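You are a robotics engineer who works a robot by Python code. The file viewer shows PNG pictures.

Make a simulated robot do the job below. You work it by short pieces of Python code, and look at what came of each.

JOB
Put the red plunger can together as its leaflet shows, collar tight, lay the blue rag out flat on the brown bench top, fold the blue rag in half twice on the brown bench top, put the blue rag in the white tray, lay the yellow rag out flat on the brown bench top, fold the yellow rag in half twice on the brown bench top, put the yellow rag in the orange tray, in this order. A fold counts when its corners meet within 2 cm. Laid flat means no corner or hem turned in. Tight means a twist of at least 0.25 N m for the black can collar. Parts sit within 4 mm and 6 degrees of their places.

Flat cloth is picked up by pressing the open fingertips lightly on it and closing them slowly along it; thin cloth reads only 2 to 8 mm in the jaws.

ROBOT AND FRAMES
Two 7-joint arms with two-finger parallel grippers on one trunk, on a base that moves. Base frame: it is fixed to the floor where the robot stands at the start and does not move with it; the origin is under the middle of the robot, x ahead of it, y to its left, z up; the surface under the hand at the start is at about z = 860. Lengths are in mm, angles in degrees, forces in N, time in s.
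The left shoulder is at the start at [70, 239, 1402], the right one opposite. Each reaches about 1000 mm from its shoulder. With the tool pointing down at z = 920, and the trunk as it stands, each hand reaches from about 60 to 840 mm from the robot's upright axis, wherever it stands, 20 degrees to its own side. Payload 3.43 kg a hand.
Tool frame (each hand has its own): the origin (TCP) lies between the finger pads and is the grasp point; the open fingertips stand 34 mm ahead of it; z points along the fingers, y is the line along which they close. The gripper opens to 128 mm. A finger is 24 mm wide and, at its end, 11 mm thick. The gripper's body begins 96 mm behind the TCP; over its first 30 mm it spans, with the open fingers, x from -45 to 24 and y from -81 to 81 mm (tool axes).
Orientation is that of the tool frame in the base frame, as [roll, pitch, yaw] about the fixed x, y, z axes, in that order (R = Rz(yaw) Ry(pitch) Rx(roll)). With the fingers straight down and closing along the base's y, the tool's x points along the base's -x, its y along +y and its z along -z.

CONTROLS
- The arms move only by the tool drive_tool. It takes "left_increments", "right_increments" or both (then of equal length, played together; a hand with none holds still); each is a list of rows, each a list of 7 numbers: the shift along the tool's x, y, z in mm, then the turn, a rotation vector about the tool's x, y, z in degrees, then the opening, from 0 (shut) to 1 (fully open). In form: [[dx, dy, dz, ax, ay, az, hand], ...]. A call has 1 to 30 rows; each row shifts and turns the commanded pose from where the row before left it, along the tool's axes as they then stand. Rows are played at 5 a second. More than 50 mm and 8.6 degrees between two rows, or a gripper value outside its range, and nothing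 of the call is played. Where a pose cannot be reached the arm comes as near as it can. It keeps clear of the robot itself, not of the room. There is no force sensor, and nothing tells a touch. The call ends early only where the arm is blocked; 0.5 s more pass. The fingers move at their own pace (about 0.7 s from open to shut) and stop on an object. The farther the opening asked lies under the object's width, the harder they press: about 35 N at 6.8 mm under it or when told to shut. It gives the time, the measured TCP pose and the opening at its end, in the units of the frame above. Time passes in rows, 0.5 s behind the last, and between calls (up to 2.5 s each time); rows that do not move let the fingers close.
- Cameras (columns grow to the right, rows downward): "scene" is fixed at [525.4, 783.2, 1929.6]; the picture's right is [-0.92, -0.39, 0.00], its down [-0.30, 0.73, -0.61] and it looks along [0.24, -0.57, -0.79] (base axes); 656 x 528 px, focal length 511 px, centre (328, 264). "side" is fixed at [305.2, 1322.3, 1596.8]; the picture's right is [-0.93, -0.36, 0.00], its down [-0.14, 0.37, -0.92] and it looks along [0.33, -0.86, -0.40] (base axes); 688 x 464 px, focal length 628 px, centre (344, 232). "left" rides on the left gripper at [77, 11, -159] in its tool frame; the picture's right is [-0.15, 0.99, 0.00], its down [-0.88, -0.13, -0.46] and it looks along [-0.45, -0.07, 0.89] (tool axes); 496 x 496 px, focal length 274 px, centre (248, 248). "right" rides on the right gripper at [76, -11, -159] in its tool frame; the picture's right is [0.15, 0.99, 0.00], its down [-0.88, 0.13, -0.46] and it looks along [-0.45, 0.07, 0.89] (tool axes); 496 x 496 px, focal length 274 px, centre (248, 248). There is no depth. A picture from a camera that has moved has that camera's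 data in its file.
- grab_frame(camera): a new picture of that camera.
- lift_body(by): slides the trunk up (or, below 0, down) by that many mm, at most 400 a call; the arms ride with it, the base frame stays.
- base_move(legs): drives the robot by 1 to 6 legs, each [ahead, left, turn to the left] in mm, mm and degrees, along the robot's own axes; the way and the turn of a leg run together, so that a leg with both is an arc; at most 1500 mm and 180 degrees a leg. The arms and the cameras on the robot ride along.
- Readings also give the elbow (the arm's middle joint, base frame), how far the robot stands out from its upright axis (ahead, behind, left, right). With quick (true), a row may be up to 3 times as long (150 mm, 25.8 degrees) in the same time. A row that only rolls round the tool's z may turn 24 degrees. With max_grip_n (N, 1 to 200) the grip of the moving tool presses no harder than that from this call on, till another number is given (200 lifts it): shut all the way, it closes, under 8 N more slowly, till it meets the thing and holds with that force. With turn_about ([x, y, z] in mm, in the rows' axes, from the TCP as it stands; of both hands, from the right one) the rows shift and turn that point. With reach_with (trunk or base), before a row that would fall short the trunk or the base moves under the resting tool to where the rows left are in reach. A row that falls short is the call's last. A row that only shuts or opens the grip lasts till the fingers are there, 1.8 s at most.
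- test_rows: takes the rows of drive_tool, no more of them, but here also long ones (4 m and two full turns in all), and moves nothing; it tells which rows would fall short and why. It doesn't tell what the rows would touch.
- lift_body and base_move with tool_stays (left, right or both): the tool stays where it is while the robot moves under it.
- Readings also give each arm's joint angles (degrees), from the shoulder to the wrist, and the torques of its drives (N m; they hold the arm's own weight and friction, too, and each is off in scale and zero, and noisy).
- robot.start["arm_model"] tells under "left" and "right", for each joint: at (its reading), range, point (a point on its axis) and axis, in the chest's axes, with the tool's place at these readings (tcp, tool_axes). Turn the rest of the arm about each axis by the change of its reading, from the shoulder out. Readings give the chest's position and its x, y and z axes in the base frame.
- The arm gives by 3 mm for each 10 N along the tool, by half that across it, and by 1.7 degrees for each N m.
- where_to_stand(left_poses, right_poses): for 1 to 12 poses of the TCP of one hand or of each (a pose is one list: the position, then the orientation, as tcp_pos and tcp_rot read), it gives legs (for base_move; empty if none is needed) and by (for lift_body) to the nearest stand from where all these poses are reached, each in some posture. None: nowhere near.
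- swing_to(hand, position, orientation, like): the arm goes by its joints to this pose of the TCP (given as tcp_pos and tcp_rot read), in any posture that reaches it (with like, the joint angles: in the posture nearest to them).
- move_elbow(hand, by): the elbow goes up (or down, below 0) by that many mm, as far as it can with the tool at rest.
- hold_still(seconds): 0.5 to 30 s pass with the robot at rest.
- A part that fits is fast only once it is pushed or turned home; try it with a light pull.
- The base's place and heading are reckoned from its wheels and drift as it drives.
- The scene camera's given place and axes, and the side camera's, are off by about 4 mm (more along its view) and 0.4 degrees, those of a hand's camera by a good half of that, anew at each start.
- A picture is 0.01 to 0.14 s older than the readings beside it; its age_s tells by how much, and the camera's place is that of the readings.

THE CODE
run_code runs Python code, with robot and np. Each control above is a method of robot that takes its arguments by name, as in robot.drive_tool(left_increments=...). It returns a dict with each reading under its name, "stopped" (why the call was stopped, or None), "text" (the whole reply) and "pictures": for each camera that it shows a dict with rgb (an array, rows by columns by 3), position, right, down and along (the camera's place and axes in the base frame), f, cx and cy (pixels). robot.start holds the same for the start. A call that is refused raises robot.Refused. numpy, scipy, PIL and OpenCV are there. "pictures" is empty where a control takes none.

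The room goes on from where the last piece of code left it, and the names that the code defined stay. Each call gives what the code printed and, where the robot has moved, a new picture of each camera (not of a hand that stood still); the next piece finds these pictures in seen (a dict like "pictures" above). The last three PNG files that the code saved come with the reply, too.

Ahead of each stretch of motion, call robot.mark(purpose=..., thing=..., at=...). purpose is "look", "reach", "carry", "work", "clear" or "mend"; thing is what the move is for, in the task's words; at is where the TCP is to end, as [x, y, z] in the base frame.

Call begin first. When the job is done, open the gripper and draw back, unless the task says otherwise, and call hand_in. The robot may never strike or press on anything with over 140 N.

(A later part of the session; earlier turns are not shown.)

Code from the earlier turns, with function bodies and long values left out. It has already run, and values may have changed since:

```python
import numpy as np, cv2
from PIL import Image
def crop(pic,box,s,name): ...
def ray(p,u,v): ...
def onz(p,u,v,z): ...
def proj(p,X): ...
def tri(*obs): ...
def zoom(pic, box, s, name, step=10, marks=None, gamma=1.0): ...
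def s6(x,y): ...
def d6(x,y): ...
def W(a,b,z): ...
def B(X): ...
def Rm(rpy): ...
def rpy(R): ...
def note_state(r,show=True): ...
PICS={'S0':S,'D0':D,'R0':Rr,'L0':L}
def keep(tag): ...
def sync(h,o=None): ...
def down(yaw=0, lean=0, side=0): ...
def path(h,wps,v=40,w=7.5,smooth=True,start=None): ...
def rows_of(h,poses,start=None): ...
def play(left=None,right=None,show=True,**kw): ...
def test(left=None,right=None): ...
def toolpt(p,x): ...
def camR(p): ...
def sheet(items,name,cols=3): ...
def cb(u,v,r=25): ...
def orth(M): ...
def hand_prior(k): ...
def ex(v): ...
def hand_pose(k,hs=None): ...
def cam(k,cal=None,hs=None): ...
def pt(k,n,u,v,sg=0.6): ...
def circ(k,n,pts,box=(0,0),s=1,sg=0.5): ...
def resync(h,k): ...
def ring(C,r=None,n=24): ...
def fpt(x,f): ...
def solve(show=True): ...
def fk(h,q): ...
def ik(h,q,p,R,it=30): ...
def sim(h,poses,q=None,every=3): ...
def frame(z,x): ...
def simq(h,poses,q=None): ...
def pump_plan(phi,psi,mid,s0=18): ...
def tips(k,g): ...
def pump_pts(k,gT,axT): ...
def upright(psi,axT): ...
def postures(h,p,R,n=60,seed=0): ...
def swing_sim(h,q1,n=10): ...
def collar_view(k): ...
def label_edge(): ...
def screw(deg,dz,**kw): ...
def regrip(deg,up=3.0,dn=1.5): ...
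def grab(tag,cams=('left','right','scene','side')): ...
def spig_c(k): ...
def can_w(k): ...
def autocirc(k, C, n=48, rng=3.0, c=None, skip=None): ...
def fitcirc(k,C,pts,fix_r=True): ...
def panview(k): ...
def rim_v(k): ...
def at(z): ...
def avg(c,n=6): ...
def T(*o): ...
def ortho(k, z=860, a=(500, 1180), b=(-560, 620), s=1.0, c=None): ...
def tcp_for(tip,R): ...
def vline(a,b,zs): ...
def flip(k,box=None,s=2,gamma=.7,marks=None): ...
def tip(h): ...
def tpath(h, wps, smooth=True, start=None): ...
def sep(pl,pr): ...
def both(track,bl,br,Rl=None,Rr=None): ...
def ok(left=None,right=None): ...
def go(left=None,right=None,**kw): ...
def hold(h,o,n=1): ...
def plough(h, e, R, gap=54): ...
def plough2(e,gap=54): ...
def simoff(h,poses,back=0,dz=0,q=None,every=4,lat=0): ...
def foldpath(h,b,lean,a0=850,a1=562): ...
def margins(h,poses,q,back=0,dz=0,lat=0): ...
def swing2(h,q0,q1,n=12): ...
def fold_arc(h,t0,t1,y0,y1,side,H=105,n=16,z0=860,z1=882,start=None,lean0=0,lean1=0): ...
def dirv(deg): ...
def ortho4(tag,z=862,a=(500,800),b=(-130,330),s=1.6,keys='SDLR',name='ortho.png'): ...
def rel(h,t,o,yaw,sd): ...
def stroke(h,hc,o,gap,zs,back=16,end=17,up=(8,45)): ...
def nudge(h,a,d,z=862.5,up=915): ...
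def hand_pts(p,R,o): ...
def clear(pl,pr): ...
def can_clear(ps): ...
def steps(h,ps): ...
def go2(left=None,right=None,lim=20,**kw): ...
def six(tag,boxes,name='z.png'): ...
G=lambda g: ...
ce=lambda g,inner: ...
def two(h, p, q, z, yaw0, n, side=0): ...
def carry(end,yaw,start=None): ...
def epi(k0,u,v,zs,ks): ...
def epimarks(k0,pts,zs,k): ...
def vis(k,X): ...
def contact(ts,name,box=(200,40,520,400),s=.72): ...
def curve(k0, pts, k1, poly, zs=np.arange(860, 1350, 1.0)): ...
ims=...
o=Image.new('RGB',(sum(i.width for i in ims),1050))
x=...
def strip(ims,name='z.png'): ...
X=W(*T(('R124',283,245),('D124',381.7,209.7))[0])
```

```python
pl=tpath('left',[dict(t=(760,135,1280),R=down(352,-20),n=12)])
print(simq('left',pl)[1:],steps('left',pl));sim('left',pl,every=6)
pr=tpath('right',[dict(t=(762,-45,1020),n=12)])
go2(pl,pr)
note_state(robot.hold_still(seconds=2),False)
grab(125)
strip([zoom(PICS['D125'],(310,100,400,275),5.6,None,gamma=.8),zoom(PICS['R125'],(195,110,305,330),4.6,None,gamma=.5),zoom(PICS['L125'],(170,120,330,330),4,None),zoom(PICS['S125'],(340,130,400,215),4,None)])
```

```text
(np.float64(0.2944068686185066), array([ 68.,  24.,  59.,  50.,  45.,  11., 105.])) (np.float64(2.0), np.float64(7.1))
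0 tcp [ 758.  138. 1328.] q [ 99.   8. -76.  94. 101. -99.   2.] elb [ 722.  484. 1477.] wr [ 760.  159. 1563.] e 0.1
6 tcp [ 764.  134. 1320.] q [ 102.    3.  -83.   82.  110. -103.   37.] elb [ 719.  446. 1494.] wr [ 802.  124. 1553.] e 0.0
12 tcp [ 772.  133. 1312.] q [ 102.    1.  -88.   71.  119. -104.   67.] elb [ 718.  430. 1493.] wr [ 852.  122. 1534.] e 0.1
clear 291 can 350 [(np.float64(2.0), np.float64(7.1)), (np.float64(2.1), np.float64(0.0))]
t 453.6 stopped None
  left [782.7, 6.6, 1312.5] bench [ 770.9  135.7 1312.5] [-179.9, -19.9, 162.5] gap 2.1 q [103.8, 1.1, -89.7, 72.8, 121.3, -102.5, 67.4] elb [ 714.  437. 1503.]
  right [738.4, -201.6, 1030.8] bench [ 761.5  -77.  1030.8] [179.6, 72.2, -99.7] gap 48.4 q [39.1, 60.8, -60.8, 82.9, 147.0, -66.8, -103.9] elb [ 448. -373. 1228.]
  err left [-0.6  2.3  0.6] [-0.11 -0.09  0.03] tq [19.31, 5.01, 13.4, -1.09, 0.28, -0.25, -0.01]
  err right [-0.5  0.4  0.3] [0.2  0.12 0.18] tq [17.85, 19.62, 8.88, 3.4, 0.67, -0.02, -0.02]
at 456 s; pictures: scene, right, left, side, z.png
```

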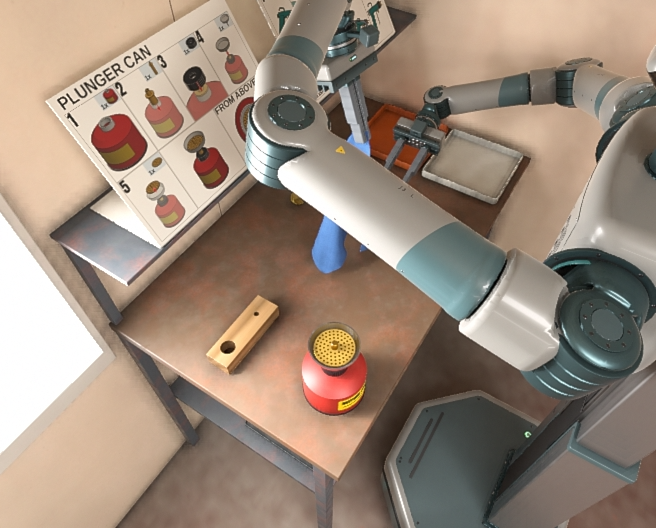

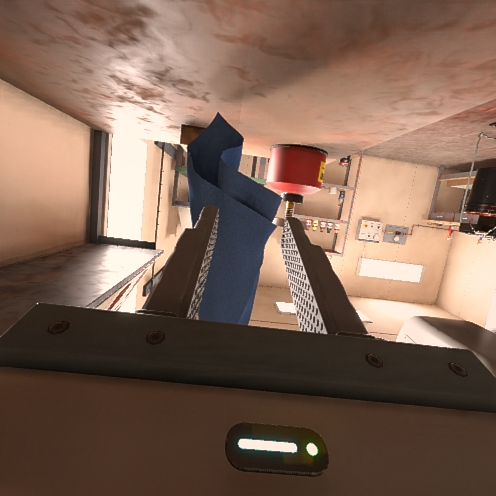

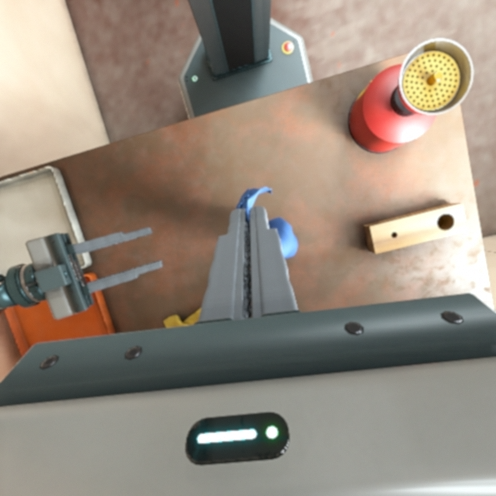

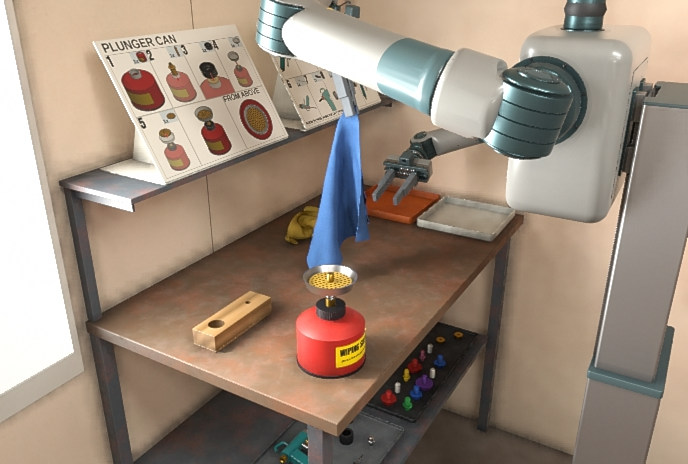

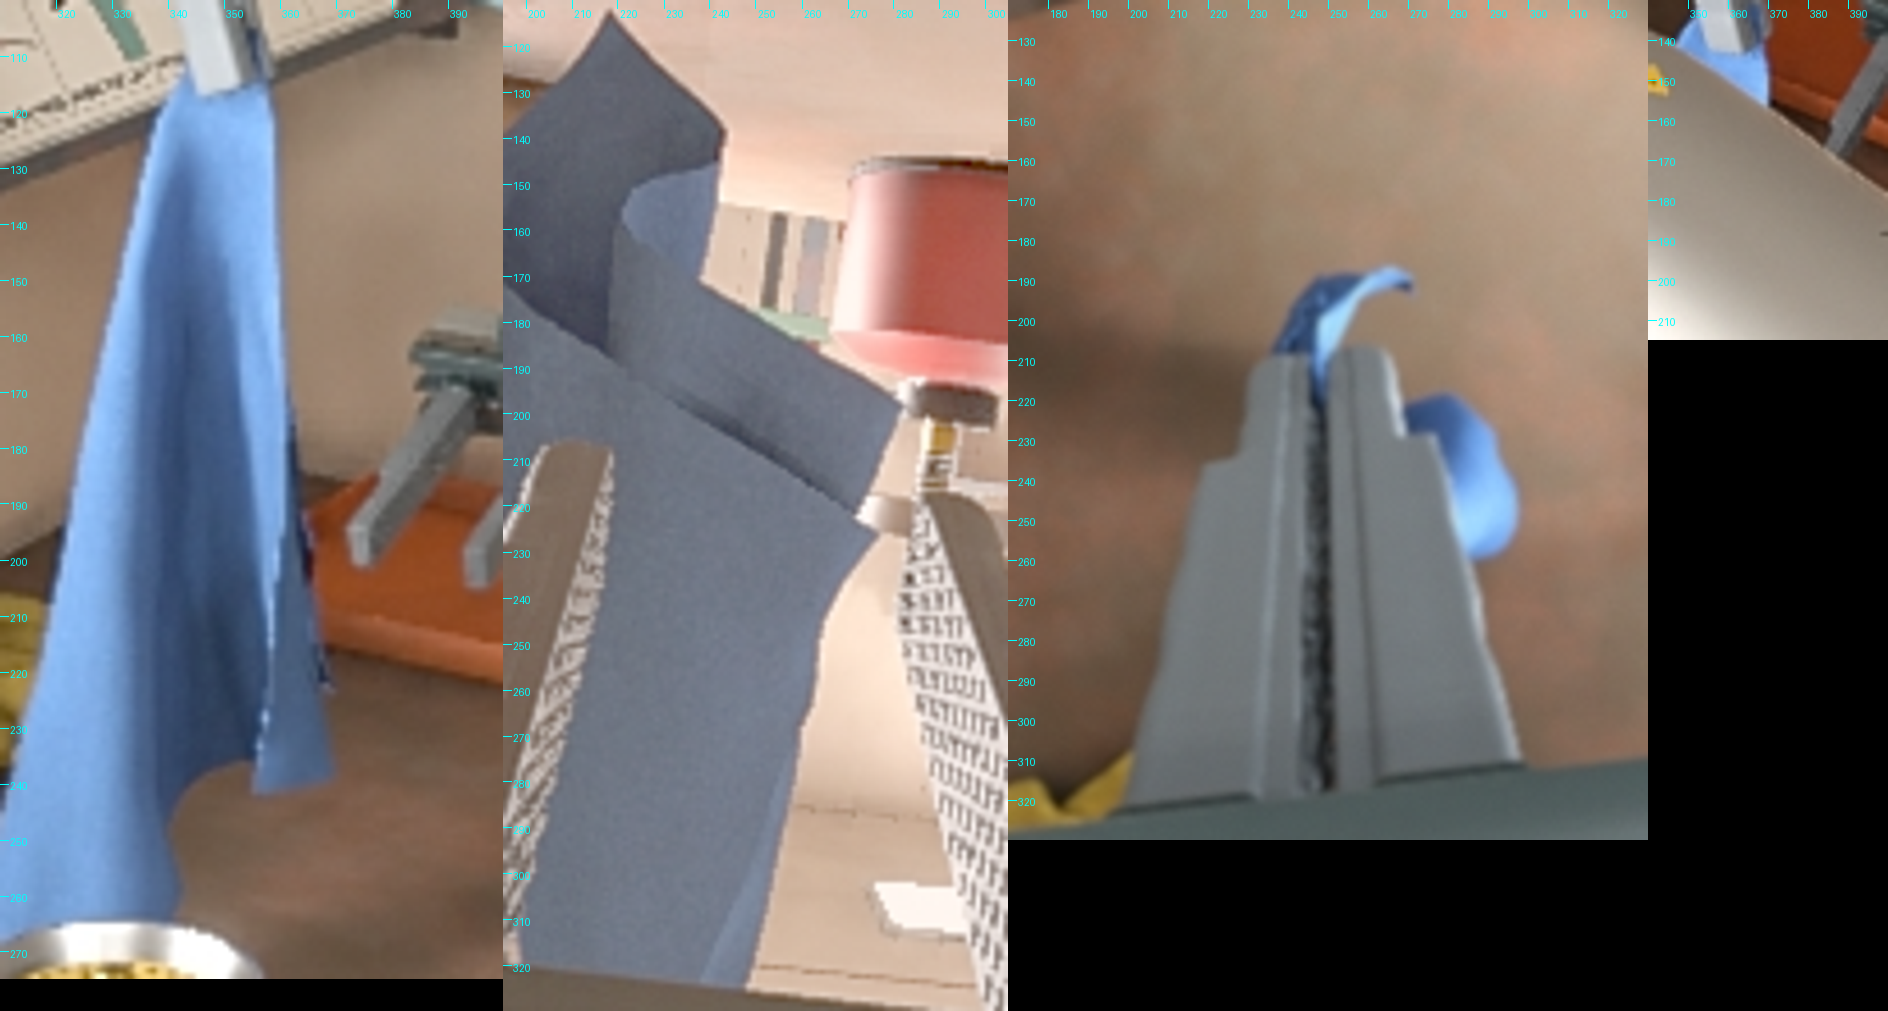

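```python
pl=tpath('left',[dict(t=(760,135,1308),R=down(352,-16),n=3)])
go2(pl,None)
note_state(robot.hold_still(seconds=3),False)
grab(126)
strip([zoom(PICS['D126'],(310,95,400,275),5.5,None,gamma=.8),zoom(PICS['R126'],(180,110,305,330),4.4,None,gamma=.5),zoom(PICS['L126'],(170,120,330,330),3.6,None),zoom(PICS['S126'],(300,200,380,290),3.4,None)])
```

```text
clear 295 can 354 [(np.float64(9.6), np.float64(1.3))]
t 457.6 stopped None
  left [780.5, 7.3, 1340.0] bench [ 768.6  136.  1340. ] [-179.7, -16.1, 162.2] gap 2.1 q [107.3, 1.9, -89.2, 75.0, 121.3, -101.5, 68.4] elb [ 706.  442. 1529.]
  right [738.5, -201.6, 1030.8] bench [ 761.6  -76.9 1030.8] [179.6, 72.2, -99.7] gap 48.4 q [39.1, 60.8, -60.8, 82.9, 147.0, -66.8, -103.8] elb [ 448. -373. 1228.]
  err left [-0.7  2.3 -0.7] [-0.27  0.14 -0.22] tq [19.17, 5.27, 13.4, -1.54, 0.3, -0.33, -0.05]
at 462 s; pictures: scene, left, side, z.png
```

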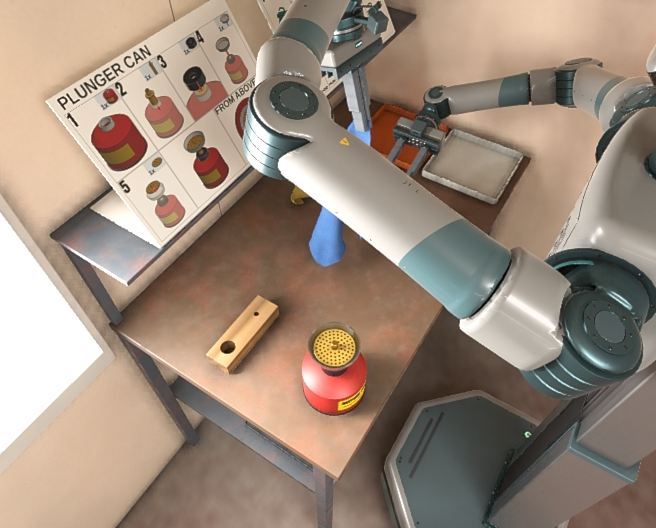

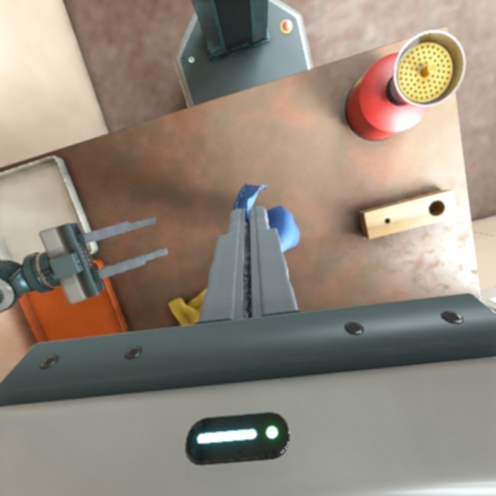

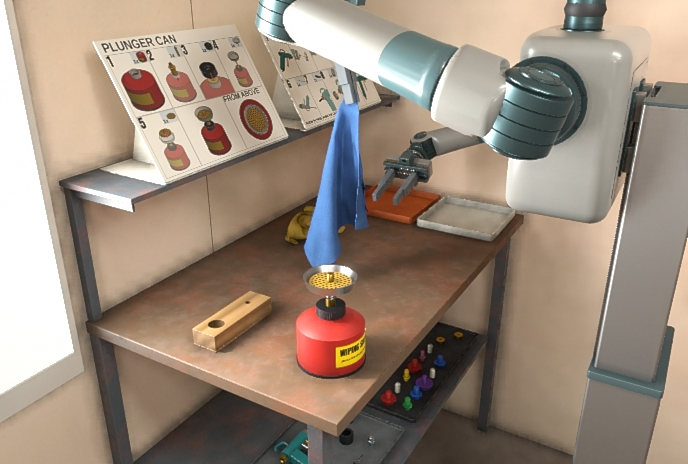

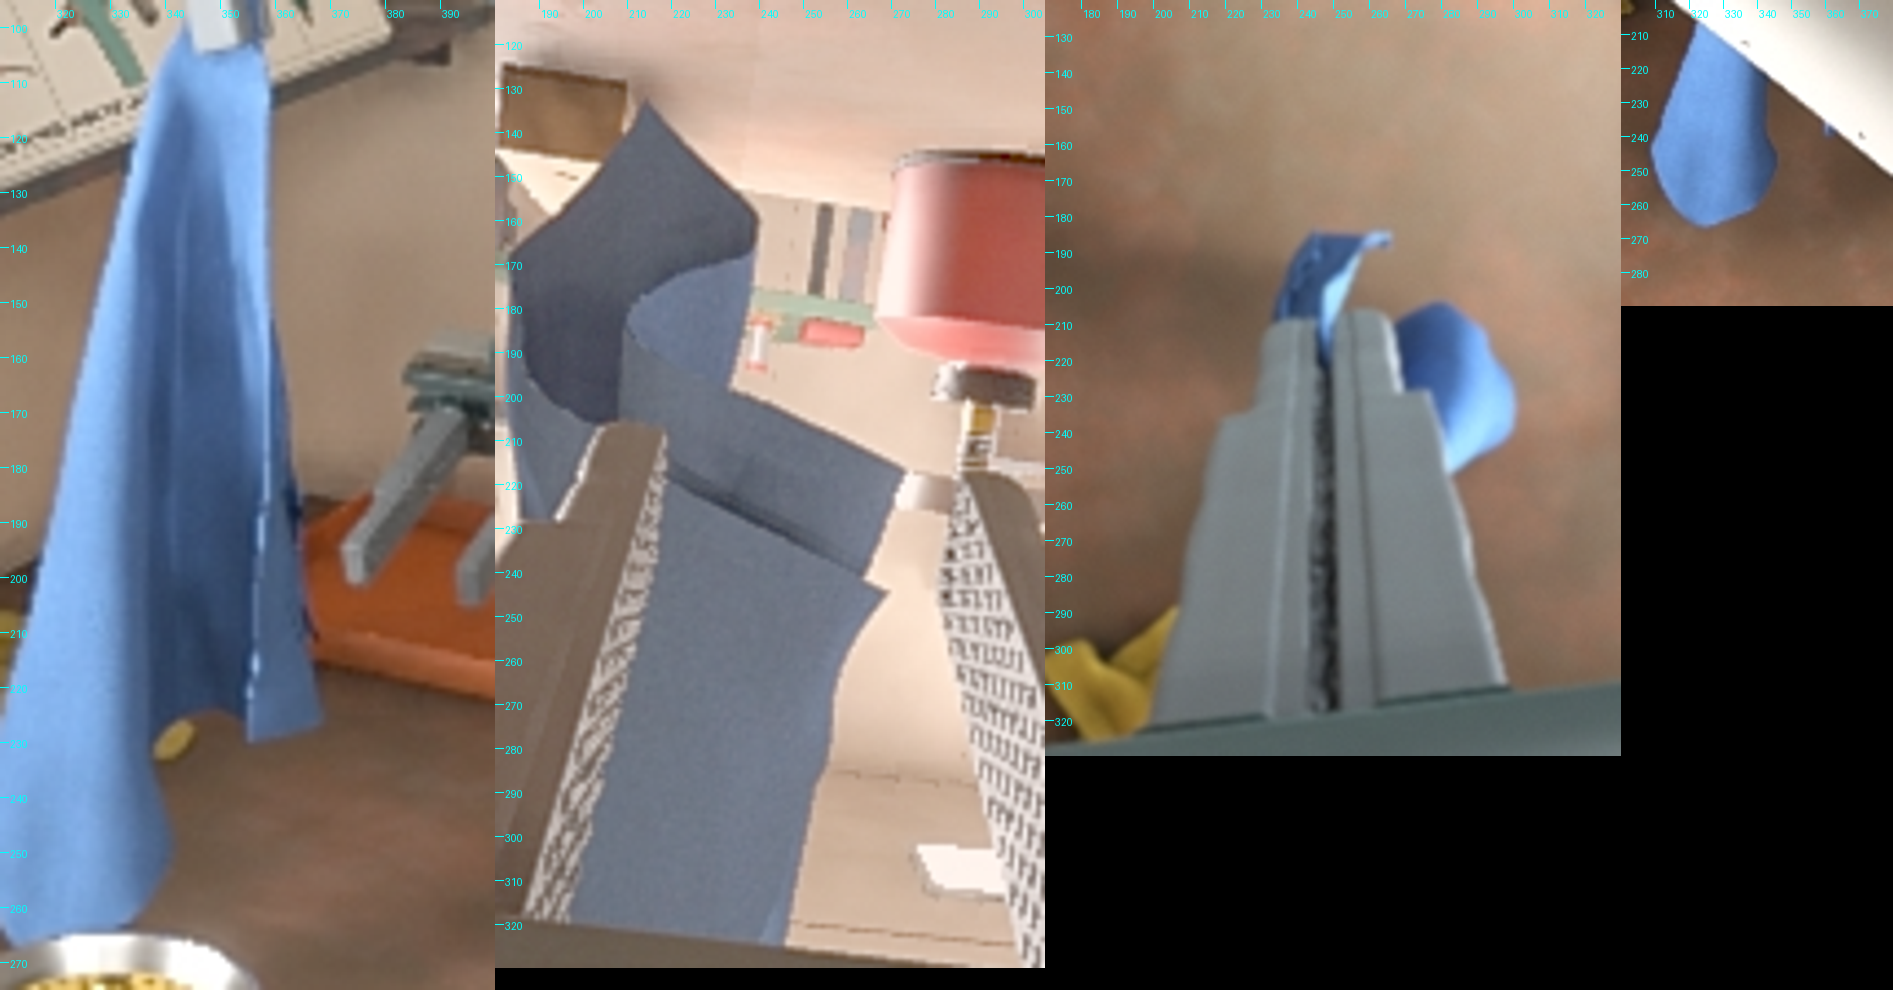

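```python
print('C4',T(('R126',269.3,244.5),('D126',367.5,211),('L126',244,185)))
print('C2',T(('D126',355,230),('L126',266,186),('S126',361,240.5)))
print('bend',T(('R126',274,216.5),('D126',368.5,226)))
print('side hem');curve('R126',[(263,252),(258,262),(256,280),(251,295),(248,312)],'D126',[(367.5,211),(365,203),(364,185),(361,165),(359,145),(358,125)])
strip([zoom(PICS['L126'],(220,170,290,230),14,None,gamma=.7),zoom(PICS['D126'],(345,170,385,235),13,None,gamma=.6)])
```

```text
C4 (array([ 720.7,  129.7, 1056. ]), [0.5, 1.4, 1.6])
C2 (array([ 733. ,  165.1, 1018.7]), [2.7, 3.2, 1.0])
bend (array([ 721.3,  124.4, 1015.7]), [0.2, 0.2])
side hem
(263, 252) [ 728.7  126.3 1066.8] 0.1 [365.8 205.8]
(258, 262) [ 734.1  122.3 1081.1] 0.1 [364.7 199.2]
(256, 280) [ 732.4  128.8 1109. ] 0.1 [364.2 189. ]
(251, 295) [ 736.5  127.5 1131.8] 0.1 [363.1 179.3]
(248, 312) [ 736.3  136.7 1161.7] 0.0 [361.5 168.1]
at 462 s; pictures: z.png
```

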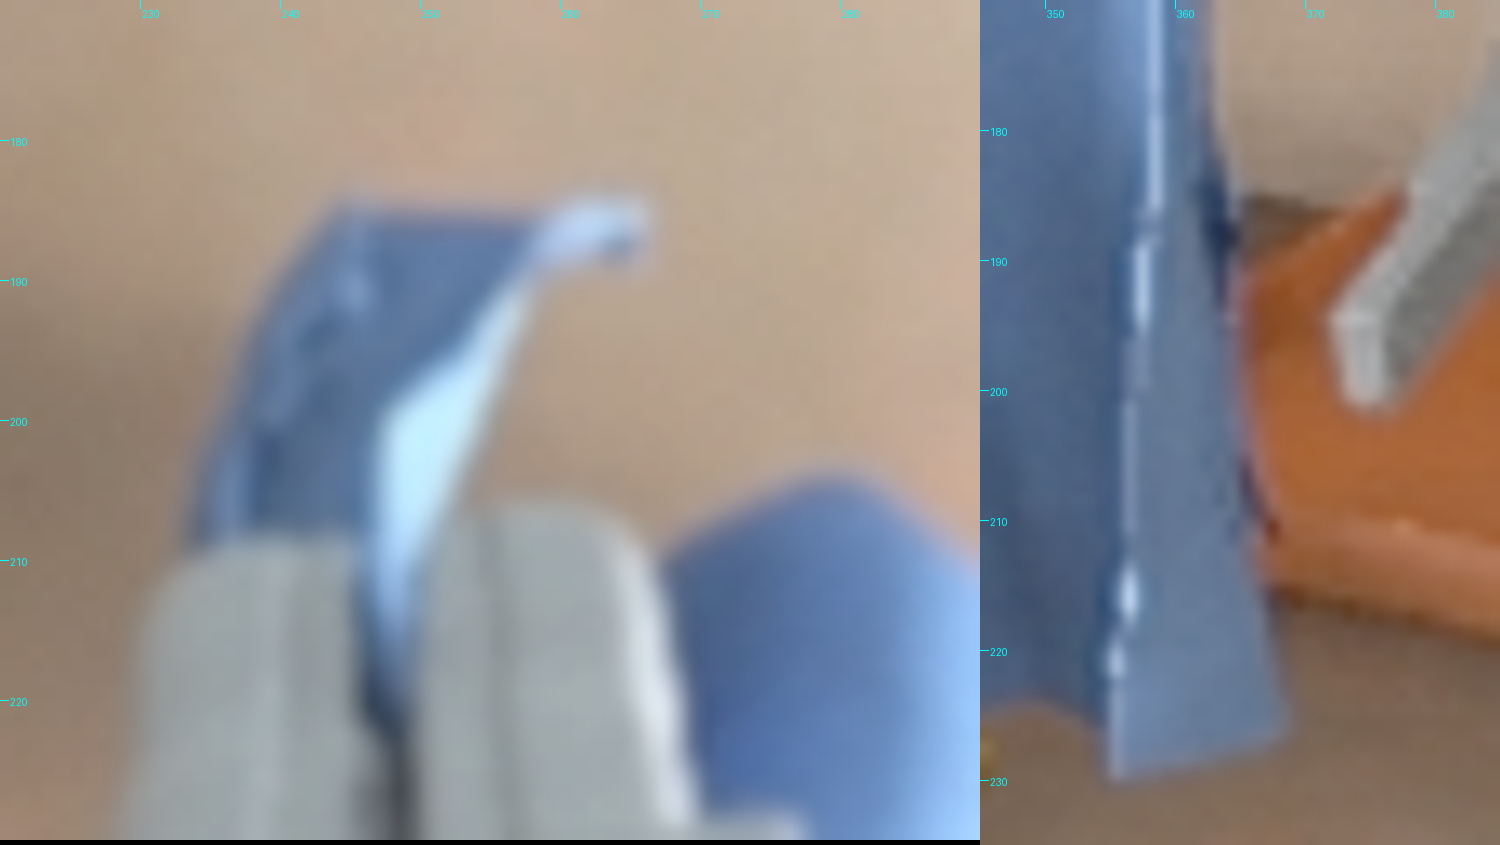

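```python
pl=tpath('left',[dict(t=(835,125,1308),R=down(352,-12),n=14)])
print(simq('left',pl)[1:]);sim('left',pl,every=20)
for l1,l2 in((45,82),(55,82)):
    pr=tpath('right',[dict(t=(740,10,1040),R=down(45,l1),n=7),dict(t=(735,110,1060),R=down(0,l2),o=G(40),n=8)])
    print(simq('right',pr)[1:],steps('right',pr));sim('right',pr,every=2)
print(ok(pl,pr))
```

```text
(np.float64(0.0995898412522907), array([ 63.,  19.,  55.,  55.,  43.,  11., 105.]))
0 tcp [ 772.  133. 1341.] q [ 107.    1.  -90.   73.  121. -102.   67.] elb [ 709.  436. 1527.] wr [ 836.  125. 1568.] e 0.1
14 tcp [ 842.  124. 1341.] q [ 107.   -4.  -92.   57.  116. -104.   56.] elb [ 706.  396. 1524.] wr [ 891.  117. 1572.] e 0.0
(np.float64(3.2466236701165787), array([75., 52., 49.,  1., 18., 37., 72.])) (np.float64(15.5), np.float64(7.4))
0 tcp [ 759.  -73. 1033.] q [  39.   63.  -61.   87.  146.  -61. -100.] elb [ 445. -386. 1234.] wr [ 748. -295. 1113.] e 0.0
2 tcp [ 746.  -54. 1043.] q [ 40.  70. -66. 105. 137. -38. -83.] elb [ 416. -410. 1271.] wr [ 693. -257. 1152.] e 0.0
4 tcp [ 735.  -34. 1053.] q [ 61.  74. -91. 119. 103. -18. -40.] elb [ 424. -421. 1323.] wr [ 647. -205. 1189.] e 0.0
6 tcp [ 725.  -13. 1062.] q [ 56.  72. -84. 132.  47. -33.  25.] elb [ 432. -416. 1308.] wr [ 612. -142. 1223.] e 0.2
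8 tcp [ 717.   13. 1065.] q [ 39.  67. -71. 140.  18. -47.  49.] elb [ 428. -399. 1250.] wr [ 565.  -93. 1211.] e 0.0
10 tcp [ 710.   42. 1065.] q [ 25.  57. -65. 143.  -8. -61.  61.] elb [ 416. -362. 1170.] wr [ 522.  -40. 1178.] e 3.1
11 tcp [ 708.   57. 1065.] q [ 20.  51. -64. 143. -19. -67.  63.] elb [ 408. -333. 1128.] wr [ 504.  -10. 1160.] e 3.2
12 tcp [ 705.   72. 1065.] q [ 16.  45. -64. 142. -30. -71.  64.] elb [ 396. -299. 1089.] wr [ 488.   22. 1143.] e 0.0
14 tcp [ 702.  102. 1065.] q [ 10.  32. -65. 136. -51. -77.  67.] elb [ 371. -222. 1028.] wr [ 470.   92. 1107.] e 0.2
15 tcp [ 701.  110. 1065.] q [  9.  29. -65. 134. -56. -78.  69.] elb [ 366. -202. 1017.] wr [ 468.  110. 1098.] e 0.0
(np.float64(0.24047258370959868), array([70., 52.,  1.,  2., 12.,  1., 71.])) (np.float64(15.6), np.float64(6.8))
0 tcp [ 759.  -73. 1033.] q [  38.   63.  -61.   87.  146.  -61. -101.] elb [ 444. -385. 1232.] wr [ 747. -296. 1110.] e 0.0
2 tcp [ 746.  -55. 1041.] q [ 36.  69. -63. 103. 142. -39. -90.] elb [ 410. -409. 1262.] wr [ 689. -263. 1137.] e 0.0
4 tcp [ 734.  -36. 1049.] q [ 45.  74. -77. 118. 122. -16. -63.] elb [ 403. -422. 1299.] wr [ 637. -218. 1164.] e 0.1
6 tcp [ 723.  -15. 1058.] q [ 100.   65. -146.  130.  147.   20.  -74.] elb [ 491. -401. 1405.] wr [ 593. -162. 1189.] e 0.1
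8 tcp [ 715.   12. 1061.] q [  93.   59. -145.  138.  149.   47.  -73.] elb [ 531. -378. 1382.] wr [ 549. -108. 1179.] e 0.0
10 tcp [ 709.   41. 1062.] q [  82.   48. -142.  141.  145.   76.  -69.] elb [ 588. -326. 1331.] wr [ 511.  -48. 1155.] e 0.0
12 tcp [ 705.   71. 1063.] q [  72.   36. -137.  141.  145.  101.  -69.] elb [ 628. -255. 1264.] wr [ 484.   19. 1130.] e 0.0
14 tcp [ 702.  102. 1064.] q [  58.   30. -123.  136.  139.  114.  -78.] elb [ 612. -207. 1176.] wr [ 469.   91. 1104.] e 0.2
15 tcp [ 701.  110. 1065.] q [  52.   29. -116.  134.  135.  114.  -82.] elb [ 591. -201. 1146.] wr [ 468.  110. 1098.] e 0.2
True
at 462 s; pictures: scene, side
```

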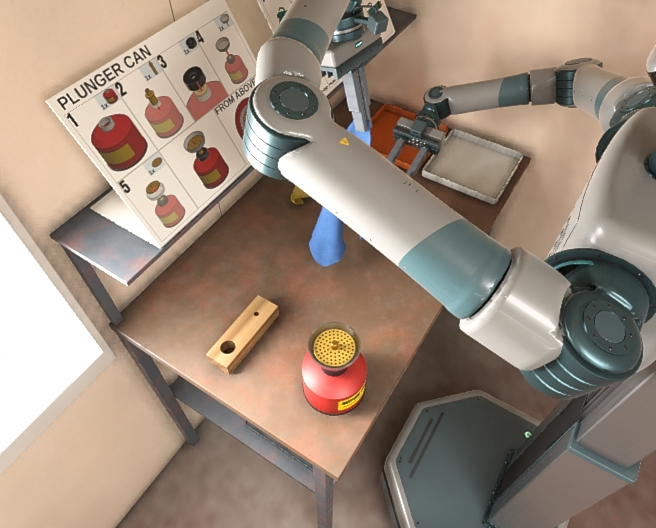

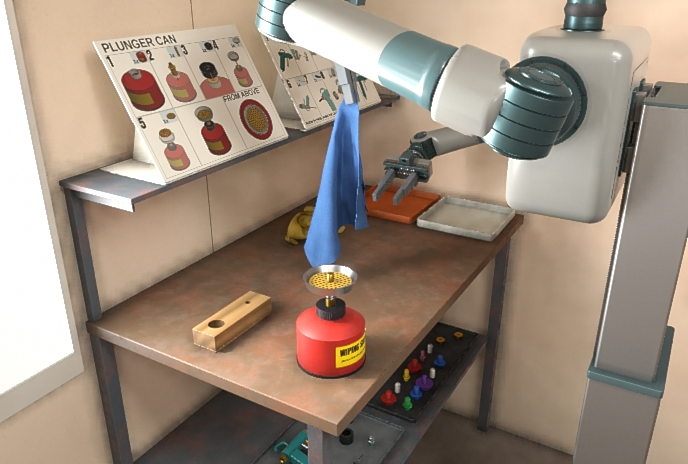

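```python
pl=tpath('left',[dict(t=(765,135,1312),R=down(432,-18),n=11)])
print(simq('left',pl)[1:],steps('left',pl));sim('left',pl,every=20)
pr=tpath('right',[dict(t=(758,-20,1050),R=down(86,80),o=G(40),n=11)])
print(simq('right',pr)[1:])
go2(pl,pr)
note_state(robot.hold_still(seconds=3),False)
grab(127)
strip([zoom(PICS['D127'],(310,95,400,275),5.5,None,gamma=.8),zoom(PICS['R127'],(180,90,305,330),4.2,None,gamma=.5),zoom(PICS['L127'],(170,120,330,330),3.6,None),zoom(PICS['S127'],(320,130,400,290),3.4,None)])
```

```text
(np.float64(0.17440025947083623), array([56., 25., 50., 50., 40., 14., 24.])) (np.float64(1.4), np.float64(7.3))
0 tcp [ 770.  134. 1341.] q [ 107.    2.  -90.   74.  122. -101.   71.] elb [ 710.  441. 1527.] wr [ 835.  130. 1568.] e 0.1
11 tcp [ 768.  145. 1344.] q [114.  15. -97.  94. 122. -73. 148.] elb [ 688.  537. 1568.] wr [ 791.  215. 1569.] e 0.2
(np.float64(0.041991913592468295), array([99., 84., 86., 56., 11., 49., 67.]))
clear 288 can 367 [(np.float64(1.4), np.float64(7.3)), (np.float64(3.2), np.float64(0.8))]
t 464.4 stopped None
  left [781.0, 18.9, 1344.3] bench [ 767.2  147.5 1344.3] [180.0, -18.1, -117.4] gap 2.1 q [115.2, 14.9, -98.3, 94.4, 123.5, -71.3, 147.7] elb [ 682.  541. 1578.]
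  right [737.4, -177.1, 1056.5] bench [ 756.5  -53.  1056.5] [178.5, 80.0, -104.5] gap 39.2 q [26.5, 58.3, -44.3, 88.0, 146.5, -64.9, -99.9] elb [ 422. -367. 1194.]
  err left [-1.1  2.6 -0. ] [-0.1   0.03  0.1 ] tq [18.06, 3.99, 13.09, -3.0, 0.1, 0.26, -0.04]
  err right [0.9 0.4 0.6] [0.02 0.26 0.48] tq [15.77, 21.38, 8.99, 4.37, 0.71, 0.09, 0.05]
at 468 s; pictures: scene, right, left, side, z.png
```

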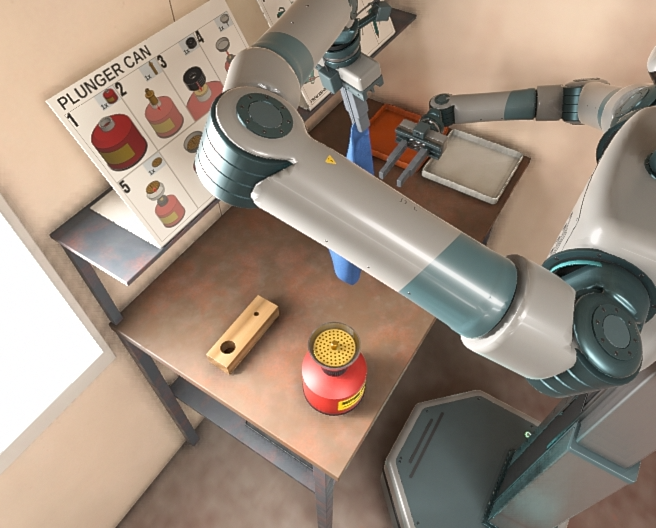

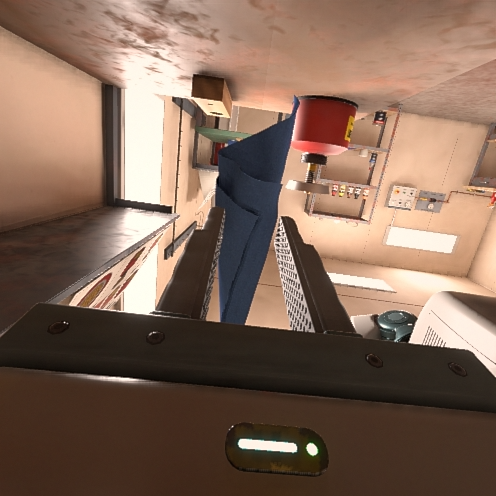

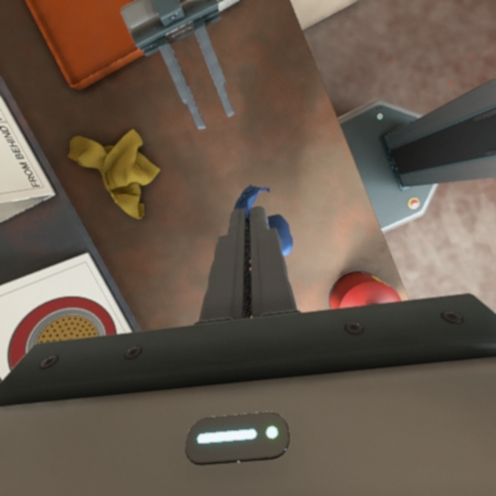

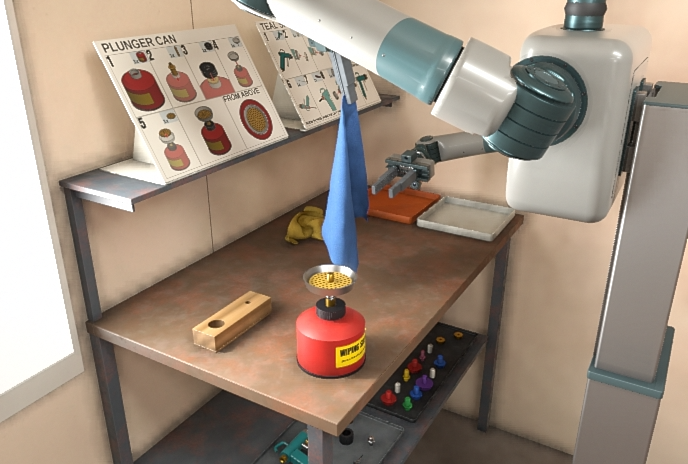

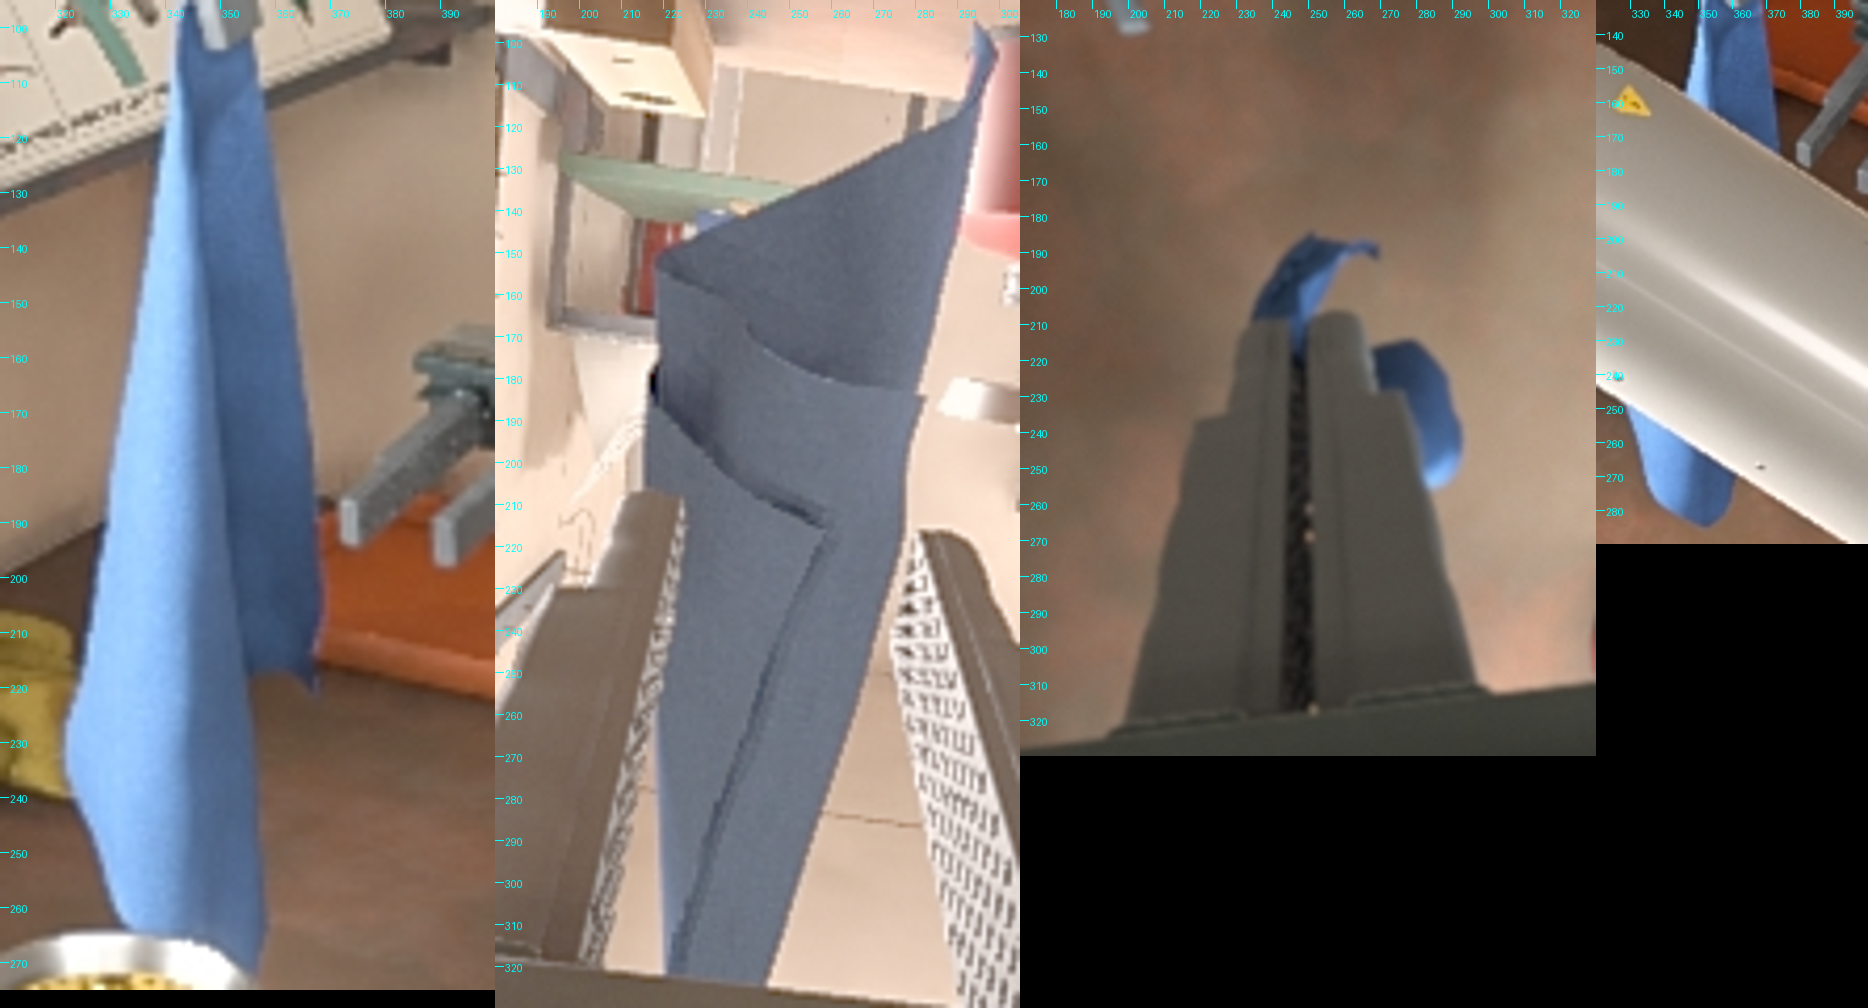

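```python
print('C4',T(('R127',259.5,216),('L127',250.5,184.5)))
print('C2',T(('R127',282,184),('L127',269.5,190.5),('D127',367.5,221)))
print('flap bottom');curve('R127',[(250,211),(240,205),(230,197),(220,188)],'L127',[(250.5,184.5),(244,190),(239,197),(235,206),(233,215)])
print('2nd bottom');curve('R127',[(270,182),(257,181),(245,174),(238,165)],'L127',[(269.5,190.5),(262,187),(252,187),(245,192),(240,200)])
strip([zoom(PICS['L127'],(220,170,290,230),14,None,gamma=.6),zoom(PICS['R127'],(210,160,290,250),10,None,gamma=.45)])
```

```text
C4 (array([ 751.1,   93.3, 1061.4]), [1.1, 1.1])
C2 (array([ 728.2,  115. , 1023.6]), [0.6, 1.5, 1.1])
flap bottom
(250, 211) [ 761.7   95.1 1057.6] 0.2 [245.8 188.2]
(240, 205) [ 774.4  100.4 1053.2] 0.1 [240.6 194.8]
(230, 197) [ 788.   109.5 1046.8] 0.1 [236.1 203.3]
(220, 188) [ 803.   124.9 1039.5] 0.4 [232.6 215.2]
2nd bottom
(270, 182) [ 743.9   99.4 1022.2] 0.1 [257.  187.1]
(257, 181) [ 758.7   96.8 1023. ] 0.2 [248.8 189.5]
(245, 174) [ 773.4  101.7 1017.6] 0.1 [242.8 195.8]
(238, 165) [ 782.9  105.3 1009. ] 0.7 [239.3 200.1]
at 468 s; pictures: z.png
```

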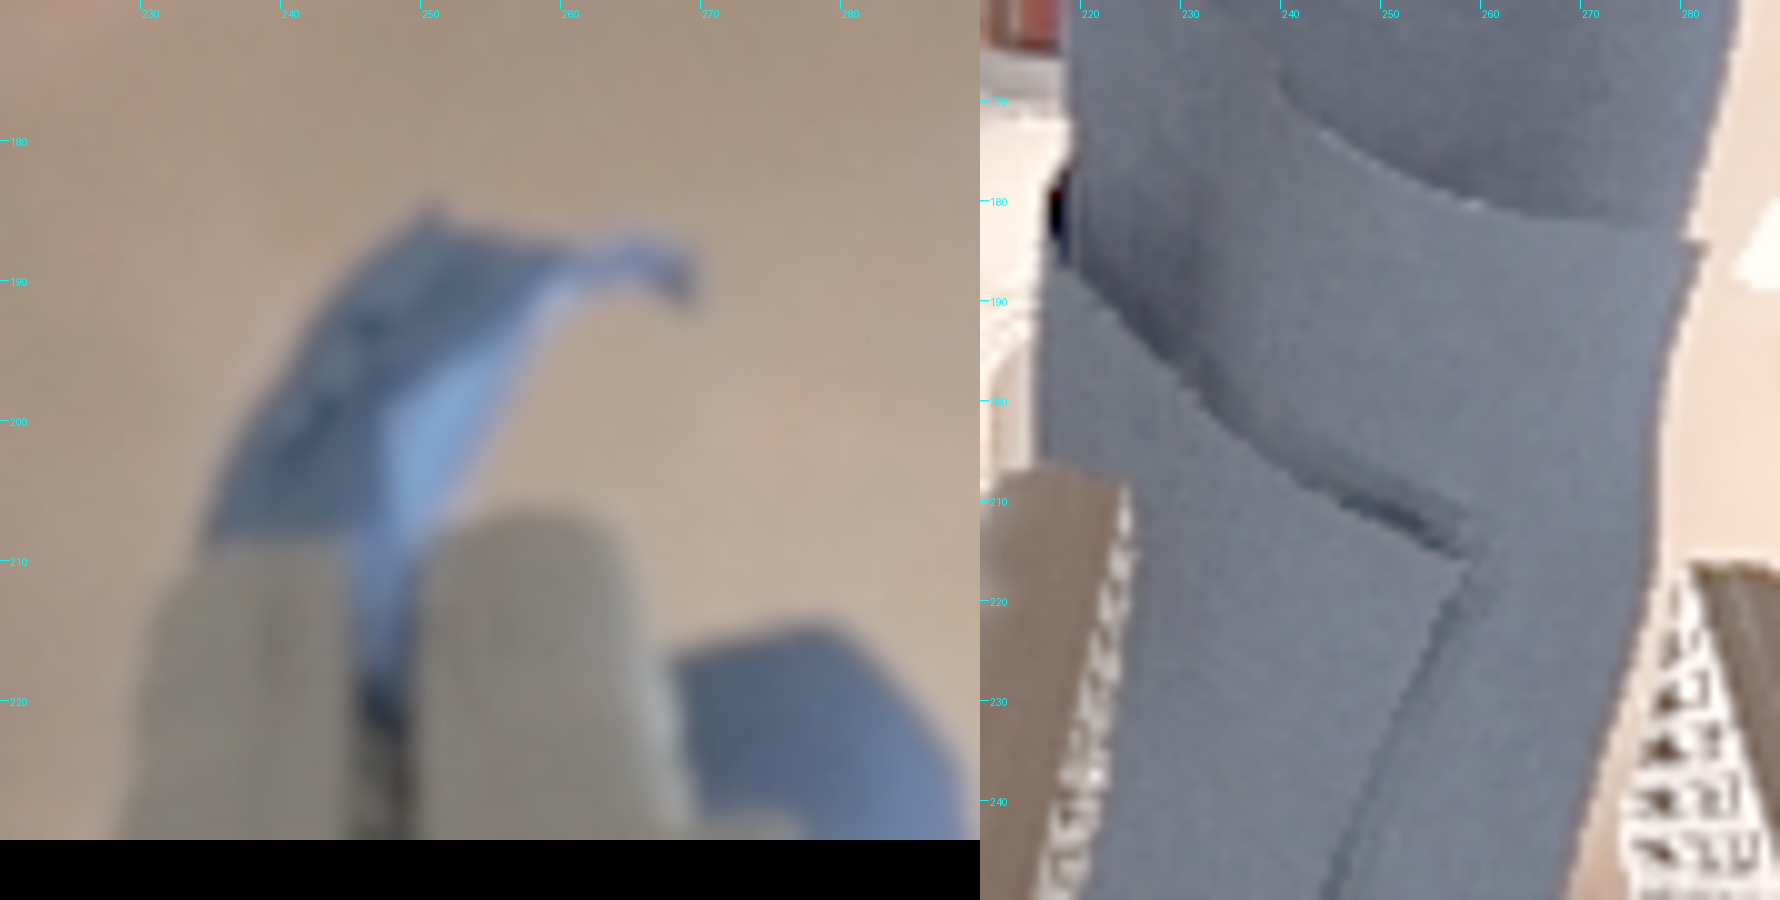

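```python
pl=tpath('left',[dict(t=(765,135,1312),R=down(449,-18),n=6)])
u=dirv(62);v=dirv(-28);C=np.array([765,91.])
pr=tpath('right',[dict(t=(*(C+20*v-32*u),1074),R=down(62,72),o=G(50),n=6)])
print(simq('left',pl)[1:],simq('right',pr)[1:]);sim('right',pr,every=2)
p2=tpath('right',[dict(t=(*(C+20*v+32*u),1064),n=6)],start=pr[-1]);sim('right',pr+p2,every=20)
```

```text
(np.float64(0.16391826819900868), array([50., 38., 43., 46., 41., 44.,  7.])) (np.float64(0.20733806481745748), array([90., 80., 84., 26., 18., 54., 73.]))
0 tcp [ 755.  -47. 1058.] q [ 26.  59. -44.  90. 146. -61. -99.] elb [ 419. -372. 1192.] wr [ 731. -278. 1102.] e 0.0
2 tcp [ 754.  -22. 1068.] q [ 24.  62. -45. 101. 143. -45. -93.] elb [ 403. -385. 1206.] wr [ 699. -244. 1122.] e 0.0
4 tcp [ 753.    5. 1077.] q [ 25.  65. -50. 111. 136. -28. -83.] elb [ 400. -395. 1223.] wr [ 668. -206. 1142.] e 0.1
6 tcp [ 752.   25. 1084.] q [ 34.  67. -63. 118. 125. -13. -68.] elb [ 413. -401. 1246.] wr [ 647. -173. 1157.] e 0.1
0 tcp [ 755.  -47. 1058.] q [ 26.  59. -44.  90. 146. -61. -99.] elb [ 419. -372. 1192.] wr [ 731. -278. 1102.] e 0.0
13 tcp [ 782.   81. 1074.] q [ 51.  60. -82. 116. 112.  -5. -53.] elb [ 482. -374. 1250.] wr [ 677. -117. 1147.] e 0.1
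at 468 s; pictures: none, as the robot has not moved
```

```python
pl=tpath('left',[dict(t=(790,95,1312),R=down(449,-18),n=8)])
u=dirv(66);v=dirv(-24);C=np.array([790,51.])
pr=tpath('right',[dict(t=(*(C+20*v-45*u),1076),R=down(66,72),o=G(50),n=8)])
print(simq('left',pl)[1:],simq('right',pr)[1:])
p2=tpath('right',[dict(t=(*(C+20*v+32*u),1064),n=6)],start=pr[-1]);sim('right',pr+p2,every=8)
go2(pl,pr)
note_state(robot.hold_still(seconds=3),False)
grab(128)
strip([zoom(PICS['L128'],(190,130,300,240),8,None,gamma=.6),zoom(PICS['R128'],(190,130,320,260),7,None,gamma=.45)])
```

```text
(np.float64(0.08323229628954734), array([52., 32., 44., 51., 41., 44.,  9.])) (np.float64(0.1348071058117892), array([91., 81., 97., 36., 18., 52., 73.]))
0 tcp [ 757.  -52. 1058.] q [ 26.  58. -44.  89. 146. -63. -99.] elb [ 422. -371. 1192.] wr [ 736. -283. 1101.] e 0.1
8 tcp [ 777.  -28. 1086.] q [ 28.  66. -50. 108. 136. -30. -81.] elb [ 402. -400. 1238.] wr [ 686. -233. 1159.] e 0.0
15 tcp [ 808.   43. 1074.] q [ 38.  59. -60. 107. 125. -24. -70.] elb [ 457. -369. 1213.] wr [ 717. -162. 1148.] e 0.1
clear 236 can 371 [(np.float64(5.7), np.float64(2.1)), (np.float64(5.8), np.float64(2.7))]
t 470.2 stopped None
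  left [797.7, -23.9, 1344.6] bench [ 790.7  108.1 1344.6] [-179.8, -18.2, -100.4] gap 2.1 q [118.2, 9.8, -102.6, 90.6, 122.4, -65.5, 164.2] elb [ 678.  503. 1598.]
  right [763.0, -154.4, 1087.6] bench [ 778.   -26.4 1087.6] [179.6, 72.1, -123.7] gap 49.3 q [26.6, 66.6, -48.0, 108.9, 135.7, -30.5, -79.7] elb [ 393. -399. 1234.]
  err left [0.5 2.6 0.3] [-0.2  -0.19  0.16] tq [17.84, 4.88, 13.08, -3.64, 0.07, 0.26, -0.1]
  err right [1.2 1.4 1.1] [0.14 0.07 0.18] tq [13.96, 22.05, 9.53, 3.26, 0.47, 0.35, -0.04]
at 474 s; pictures: scene, right, left, side, z.png
```

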